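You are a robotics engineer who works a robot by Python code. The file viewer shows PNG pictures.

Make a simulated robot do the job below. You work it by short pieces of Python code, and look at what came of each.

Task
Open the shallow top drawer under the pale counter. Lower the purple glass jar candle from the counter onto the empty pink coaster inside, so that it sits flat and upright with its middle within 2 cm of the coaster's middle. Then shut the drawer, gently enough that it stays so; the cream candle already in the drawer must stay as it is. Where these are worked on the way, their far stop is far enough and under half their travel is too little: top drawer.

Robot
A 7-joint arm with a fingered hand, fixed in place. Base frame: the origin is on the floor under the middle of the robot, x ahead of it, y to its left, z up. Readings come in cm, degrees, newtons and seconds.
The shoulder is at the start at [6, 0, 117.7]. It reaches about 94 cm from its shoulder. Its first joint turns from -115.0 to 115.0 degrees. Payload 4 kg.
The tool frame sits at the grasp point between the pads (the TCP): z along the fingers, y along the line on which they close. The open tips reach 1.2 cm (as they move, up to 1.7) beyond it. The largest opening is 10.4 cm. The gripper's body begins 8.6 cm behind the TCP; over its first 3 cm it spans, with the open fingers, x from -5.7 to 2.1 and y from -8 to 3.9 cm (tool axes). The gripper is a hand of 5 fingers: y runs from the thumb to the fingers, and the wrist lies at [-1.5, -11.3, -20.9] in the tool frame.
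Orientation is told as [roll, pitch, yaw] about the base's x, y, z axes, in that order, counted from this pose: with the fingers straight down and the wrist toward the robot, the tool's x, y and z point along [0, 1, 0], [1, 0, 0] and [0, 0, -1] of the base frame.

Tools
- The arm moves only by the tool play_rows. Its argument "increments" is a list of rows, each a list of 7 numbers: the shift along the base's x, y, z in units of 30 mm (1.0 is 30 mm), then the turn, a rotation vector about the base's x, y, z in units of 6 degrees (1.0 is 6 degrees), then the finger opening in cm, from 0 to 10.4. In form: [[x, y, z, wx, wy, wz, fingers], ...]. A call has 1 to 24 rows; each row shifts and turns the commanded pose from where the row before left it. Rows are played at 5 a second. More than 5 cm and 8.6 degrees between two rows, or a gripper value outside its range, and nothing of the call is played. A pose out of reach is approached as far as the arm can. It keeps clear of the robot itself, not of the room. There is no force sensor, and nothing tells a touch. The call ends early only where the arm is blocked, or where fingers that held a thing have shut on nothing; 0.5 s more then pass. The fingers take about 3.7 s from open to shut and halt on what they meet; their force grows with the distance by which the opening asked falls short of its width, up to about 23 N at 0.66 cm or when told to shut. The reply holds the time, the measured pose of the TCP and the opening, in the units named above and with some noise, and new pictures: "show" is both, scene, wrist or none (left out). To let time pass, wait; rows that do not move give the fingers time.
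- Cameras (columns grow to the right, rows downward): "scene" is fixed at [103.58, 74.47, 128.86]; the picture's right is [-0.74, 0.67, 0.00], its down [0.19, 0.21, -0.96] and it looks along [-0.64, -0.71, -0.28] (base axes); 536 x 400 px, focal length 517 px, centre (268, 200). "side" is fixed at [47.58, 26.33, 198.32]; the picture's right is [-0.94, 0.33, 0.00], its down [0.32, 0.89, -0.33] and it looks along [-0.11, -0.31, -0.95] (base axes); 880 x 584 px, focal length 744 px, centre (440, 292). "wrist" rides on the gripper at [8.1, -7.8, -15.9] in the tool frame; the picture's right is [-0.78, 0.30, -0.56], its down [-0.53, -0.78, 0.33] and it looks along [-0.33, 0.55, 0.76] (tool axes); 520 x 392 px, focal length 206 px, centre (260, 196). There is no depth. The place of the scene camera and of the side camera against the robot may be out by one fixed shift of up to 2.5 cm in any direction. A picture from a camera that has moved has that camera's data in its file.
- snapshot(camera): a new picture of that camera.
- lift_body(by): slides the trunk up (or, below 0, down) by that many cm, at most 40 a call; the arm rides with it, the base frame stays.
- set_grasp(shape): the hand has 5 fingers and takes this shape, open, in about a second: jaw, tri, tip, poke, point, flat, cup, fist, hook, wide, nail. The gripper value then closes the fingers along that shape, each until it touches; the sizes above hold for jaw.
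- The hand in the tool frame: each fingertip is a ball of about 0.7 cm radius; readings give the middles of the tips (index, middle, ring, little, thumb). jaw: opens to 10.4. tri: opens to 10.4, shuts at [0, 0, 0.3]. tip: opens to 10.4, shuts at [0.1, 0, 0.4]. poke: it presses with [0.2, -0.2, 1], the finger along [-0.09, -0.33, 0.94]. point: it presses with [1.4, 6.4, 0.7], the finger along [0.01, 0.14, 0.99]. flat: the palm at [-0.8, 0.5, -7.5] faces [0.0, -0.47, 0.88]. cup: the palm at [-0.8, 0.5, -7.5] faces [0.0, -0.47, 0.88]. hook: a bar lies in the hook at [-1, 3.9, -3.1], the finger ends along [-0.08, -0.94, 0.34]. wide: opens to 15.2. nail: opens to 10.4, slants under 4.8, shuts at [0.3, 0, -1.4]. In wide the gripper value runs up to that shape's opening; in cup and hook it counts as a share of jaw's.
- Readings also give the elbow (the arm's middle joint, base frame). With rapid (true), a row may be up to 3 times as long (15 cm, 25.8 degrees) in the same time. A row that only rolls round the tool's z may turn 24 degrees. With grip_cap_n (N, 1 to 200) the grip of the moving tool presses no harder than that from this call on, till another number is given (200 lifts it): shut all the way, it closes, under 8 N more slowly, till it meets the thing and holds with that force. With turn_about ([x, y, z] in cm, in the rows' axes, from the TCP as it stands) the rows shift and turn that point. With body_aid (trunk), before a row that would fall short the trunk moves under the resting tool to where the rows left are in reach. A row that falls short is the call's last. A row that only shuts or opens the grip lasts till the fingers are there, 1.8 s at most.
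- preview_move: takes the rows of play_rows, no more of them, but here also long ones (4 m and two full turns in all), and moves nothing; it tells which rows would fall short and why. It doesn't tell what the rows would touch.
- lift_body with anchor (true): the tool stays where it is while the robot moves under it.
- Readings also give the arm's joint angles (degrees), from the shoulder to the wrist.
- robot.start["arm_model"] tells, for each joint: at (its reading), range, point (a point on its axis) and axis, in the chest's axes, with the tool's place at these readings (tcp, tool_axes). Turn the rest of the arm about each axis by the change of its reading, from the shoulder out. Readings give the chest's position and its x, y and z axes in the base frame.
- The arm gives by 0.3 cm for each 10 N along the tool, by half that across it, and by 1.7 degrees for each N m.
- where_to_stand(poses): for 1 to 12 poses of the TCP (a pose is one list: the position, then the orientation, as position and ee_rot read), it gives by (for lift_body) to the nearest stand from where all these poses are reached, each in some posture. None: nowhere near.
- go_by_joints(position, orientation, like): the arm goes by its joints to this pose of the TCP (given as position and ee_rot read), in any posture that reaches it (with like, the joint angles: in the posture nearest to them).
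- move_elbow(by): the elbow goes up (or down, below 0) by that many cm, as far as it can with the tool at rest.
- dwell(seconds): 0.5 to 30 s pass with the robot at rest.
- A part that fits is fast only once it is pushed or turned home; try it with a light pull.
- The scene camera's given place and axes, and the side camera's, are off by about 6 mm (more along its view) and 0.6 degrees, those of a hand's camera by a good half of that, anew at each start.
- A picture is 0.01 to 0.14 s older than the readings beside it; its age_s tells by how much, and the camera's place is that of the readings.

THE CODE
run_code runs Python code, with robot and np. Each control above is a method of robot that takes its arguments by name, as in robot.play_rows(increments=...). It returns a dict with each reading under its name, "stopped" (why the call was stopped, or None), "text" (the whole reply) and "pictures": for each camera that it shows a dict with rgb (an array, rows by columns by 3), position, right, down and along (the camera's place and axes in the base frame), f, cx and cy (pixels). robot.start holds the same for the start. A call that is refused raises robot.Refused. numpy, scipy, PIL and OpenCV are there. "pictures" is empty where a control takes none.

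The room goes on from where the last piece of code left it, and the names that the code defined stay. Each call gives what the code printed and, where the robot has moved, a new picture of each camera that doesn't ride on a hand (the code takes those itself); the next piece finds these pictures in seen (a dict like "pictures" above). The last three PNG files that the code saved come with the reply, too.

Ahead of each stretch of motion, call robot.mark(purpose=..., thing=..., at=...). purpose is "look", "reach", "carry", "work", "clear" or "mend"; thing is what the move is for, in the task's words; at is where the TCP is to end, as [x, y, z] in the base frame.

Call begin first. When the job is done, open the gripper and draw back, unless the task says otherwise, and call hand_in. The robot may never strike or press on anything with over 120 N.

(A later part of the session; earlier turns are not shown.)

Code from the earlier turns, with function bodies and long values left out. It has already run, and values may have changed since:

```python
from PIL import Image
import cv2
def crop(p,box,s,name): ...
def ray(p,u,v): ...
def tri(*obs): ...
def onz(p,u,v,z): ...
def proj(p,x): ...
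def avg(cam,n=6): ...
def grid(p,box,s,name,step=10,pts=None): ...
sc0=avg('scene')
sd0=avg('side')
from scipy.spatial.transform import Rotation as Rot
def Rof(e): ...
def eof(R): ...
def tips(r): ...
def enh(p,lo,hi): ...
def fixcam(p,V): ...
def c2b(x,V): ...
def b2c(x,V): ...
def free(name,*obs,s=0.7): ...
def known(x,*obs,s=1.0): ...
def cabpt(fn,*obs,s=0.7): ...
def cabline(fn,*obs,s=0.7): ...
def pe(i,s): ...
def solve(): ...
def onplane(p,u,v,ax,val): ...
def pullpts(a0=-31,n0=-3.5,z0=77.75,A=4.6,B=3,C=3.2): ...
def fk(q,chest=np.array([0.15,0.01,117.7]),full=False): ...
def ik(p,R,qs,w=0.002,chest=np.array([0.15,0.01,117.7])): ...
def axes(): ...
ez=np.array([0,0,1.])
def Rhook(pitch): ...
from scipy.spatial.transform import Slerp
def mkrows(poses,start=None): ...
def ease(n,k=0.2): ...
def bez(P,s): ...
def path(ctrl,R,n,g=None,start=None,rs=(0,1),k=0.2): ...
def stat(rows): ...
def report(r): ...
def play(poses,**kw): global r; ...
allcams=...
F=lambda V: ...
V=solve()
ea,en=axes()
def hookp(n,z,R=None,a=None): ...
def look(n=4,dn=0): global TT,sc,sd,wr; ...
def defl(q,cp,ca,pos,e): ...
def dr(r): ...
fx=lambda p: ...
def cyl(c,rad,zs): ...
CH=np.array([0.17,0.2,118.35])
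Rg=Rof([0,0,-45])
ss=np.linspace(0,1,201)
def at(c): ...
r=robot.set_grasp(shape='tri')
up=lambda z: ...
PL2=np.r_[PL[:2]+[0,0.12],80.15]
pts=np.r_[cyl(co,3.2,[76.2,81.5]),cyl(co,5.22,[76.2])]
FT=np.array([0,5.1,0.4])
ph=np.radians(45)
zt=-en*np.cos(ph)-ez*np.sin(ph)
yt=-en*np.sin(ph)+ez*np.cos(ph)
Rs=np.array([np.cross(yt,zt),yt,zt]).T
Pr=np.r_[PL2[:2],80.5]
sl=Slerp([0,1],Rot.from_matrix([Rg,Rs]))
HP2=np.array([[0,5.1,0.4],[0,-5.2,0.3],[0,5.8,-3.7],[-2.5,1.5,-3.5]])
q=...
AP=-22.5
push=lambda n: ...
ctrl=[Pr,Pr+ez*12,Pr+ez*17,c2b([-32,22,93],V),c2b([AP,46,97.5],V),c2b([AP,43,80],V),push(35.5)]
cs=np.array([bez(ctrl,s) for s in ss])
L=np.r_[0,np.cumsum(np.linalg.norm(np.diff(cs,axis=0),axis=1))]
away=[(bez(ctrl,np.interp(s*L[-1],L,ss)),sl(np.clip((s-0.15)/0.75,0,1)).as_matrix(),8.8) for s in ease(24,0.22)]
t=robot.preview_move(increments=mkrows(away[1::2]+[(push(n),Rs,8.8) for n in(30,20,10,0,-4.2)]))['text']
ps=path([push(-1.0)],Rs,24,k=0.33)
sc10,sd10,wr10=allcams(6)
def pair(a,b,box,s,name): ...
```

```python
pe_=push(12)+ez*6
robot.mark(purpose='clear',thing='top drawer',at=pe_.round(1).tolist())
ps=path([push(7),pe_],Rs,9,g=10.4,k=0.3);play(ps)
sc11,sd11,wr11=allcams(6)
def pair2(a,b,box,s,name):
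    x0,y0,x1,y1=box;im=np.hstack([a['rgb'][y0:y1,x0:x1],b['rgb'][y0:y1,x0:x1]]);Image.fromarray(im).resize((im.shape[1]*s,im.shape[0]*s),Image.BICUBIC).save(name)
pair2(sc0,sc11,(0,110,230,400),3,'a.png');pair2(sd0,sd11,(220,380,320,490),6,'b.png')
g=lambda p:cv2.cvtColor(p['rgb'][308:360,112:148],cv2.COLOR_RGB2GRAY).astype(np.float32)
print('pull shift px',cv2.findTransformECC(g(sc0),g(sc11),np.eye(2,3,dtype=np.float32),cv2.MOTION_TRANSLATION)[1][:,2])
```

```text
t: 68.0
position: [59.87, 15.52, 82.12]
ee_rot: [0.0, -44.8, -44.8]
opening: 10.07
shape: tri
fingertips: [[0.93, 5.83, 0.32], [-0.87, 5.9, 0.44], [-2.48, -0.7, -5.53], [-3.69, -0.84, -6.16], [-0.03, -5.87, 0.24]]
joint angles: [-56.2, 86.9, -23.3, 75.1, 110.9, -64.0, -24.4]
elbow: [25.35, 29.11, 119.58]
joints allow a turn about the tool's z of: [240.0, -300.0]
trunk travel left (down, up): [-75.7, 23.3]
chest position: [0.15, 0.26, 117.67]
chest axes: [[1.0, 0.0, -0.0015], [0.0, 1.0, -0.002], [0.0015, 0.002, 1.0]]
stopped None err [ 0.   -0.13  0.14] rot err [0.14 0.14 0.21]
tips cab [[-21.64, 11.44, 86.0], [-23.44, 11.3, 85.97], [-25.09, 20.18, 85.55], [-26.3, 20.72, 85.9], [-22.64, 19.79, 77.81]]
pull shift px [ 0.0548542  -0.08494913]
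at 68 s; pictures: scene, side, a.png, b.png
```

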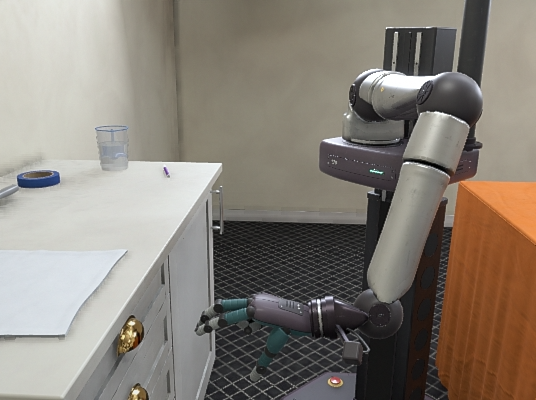

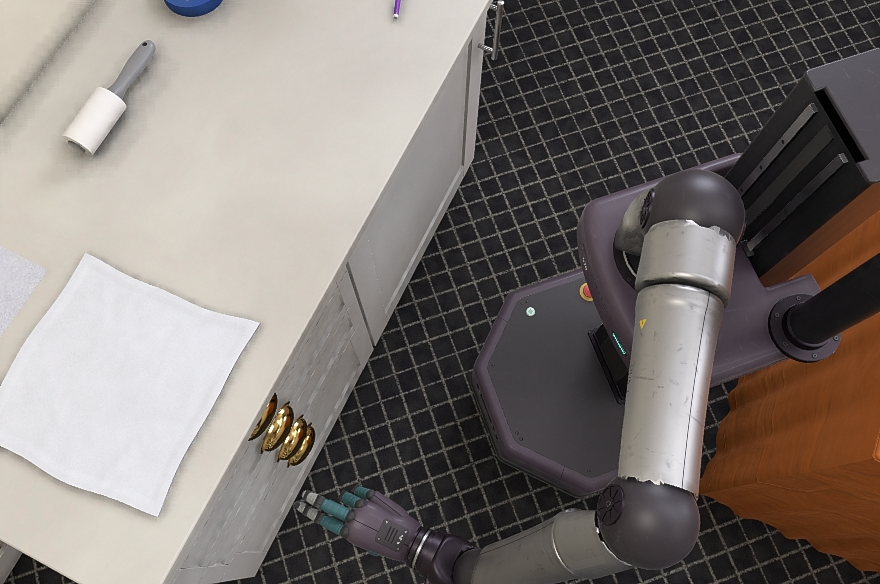

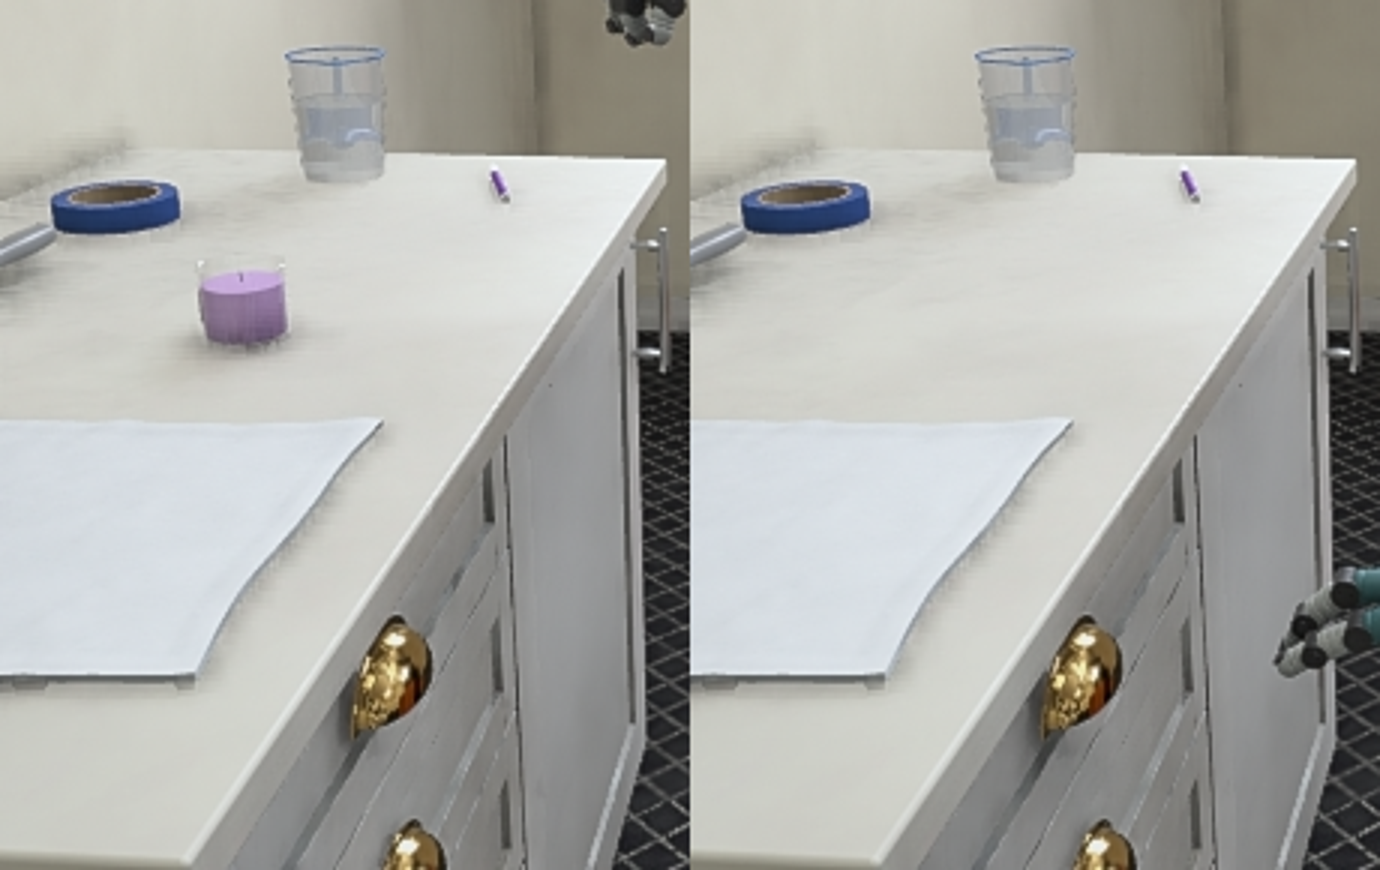

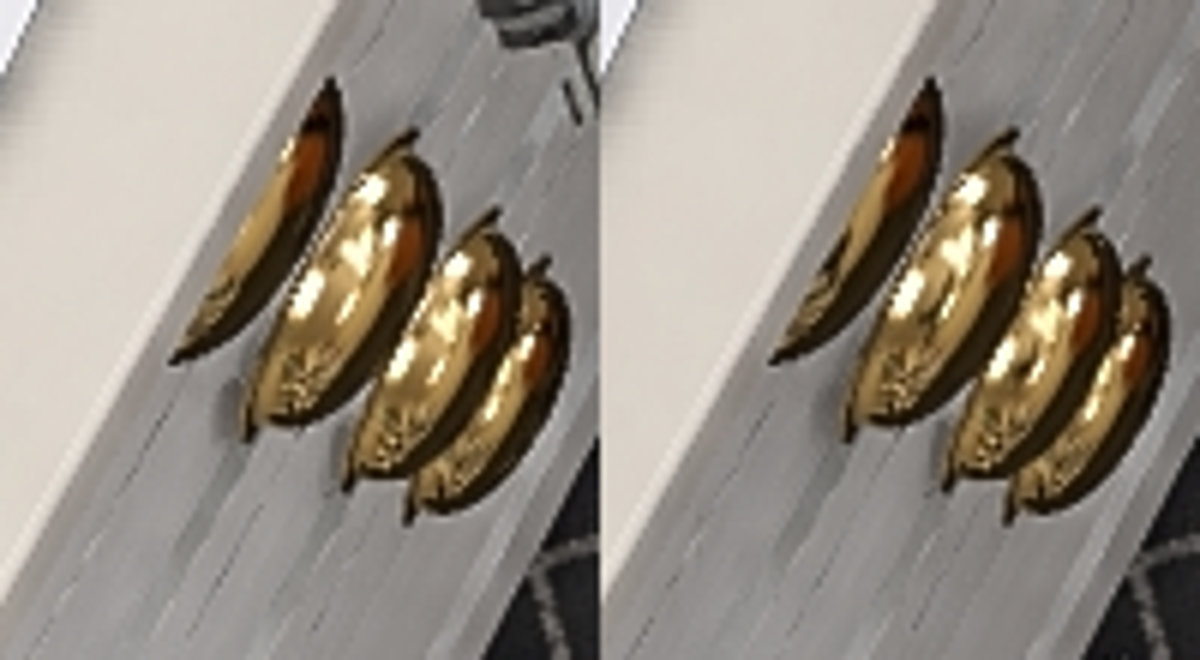

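Request:
hand_in()

```text
Handed in.
```

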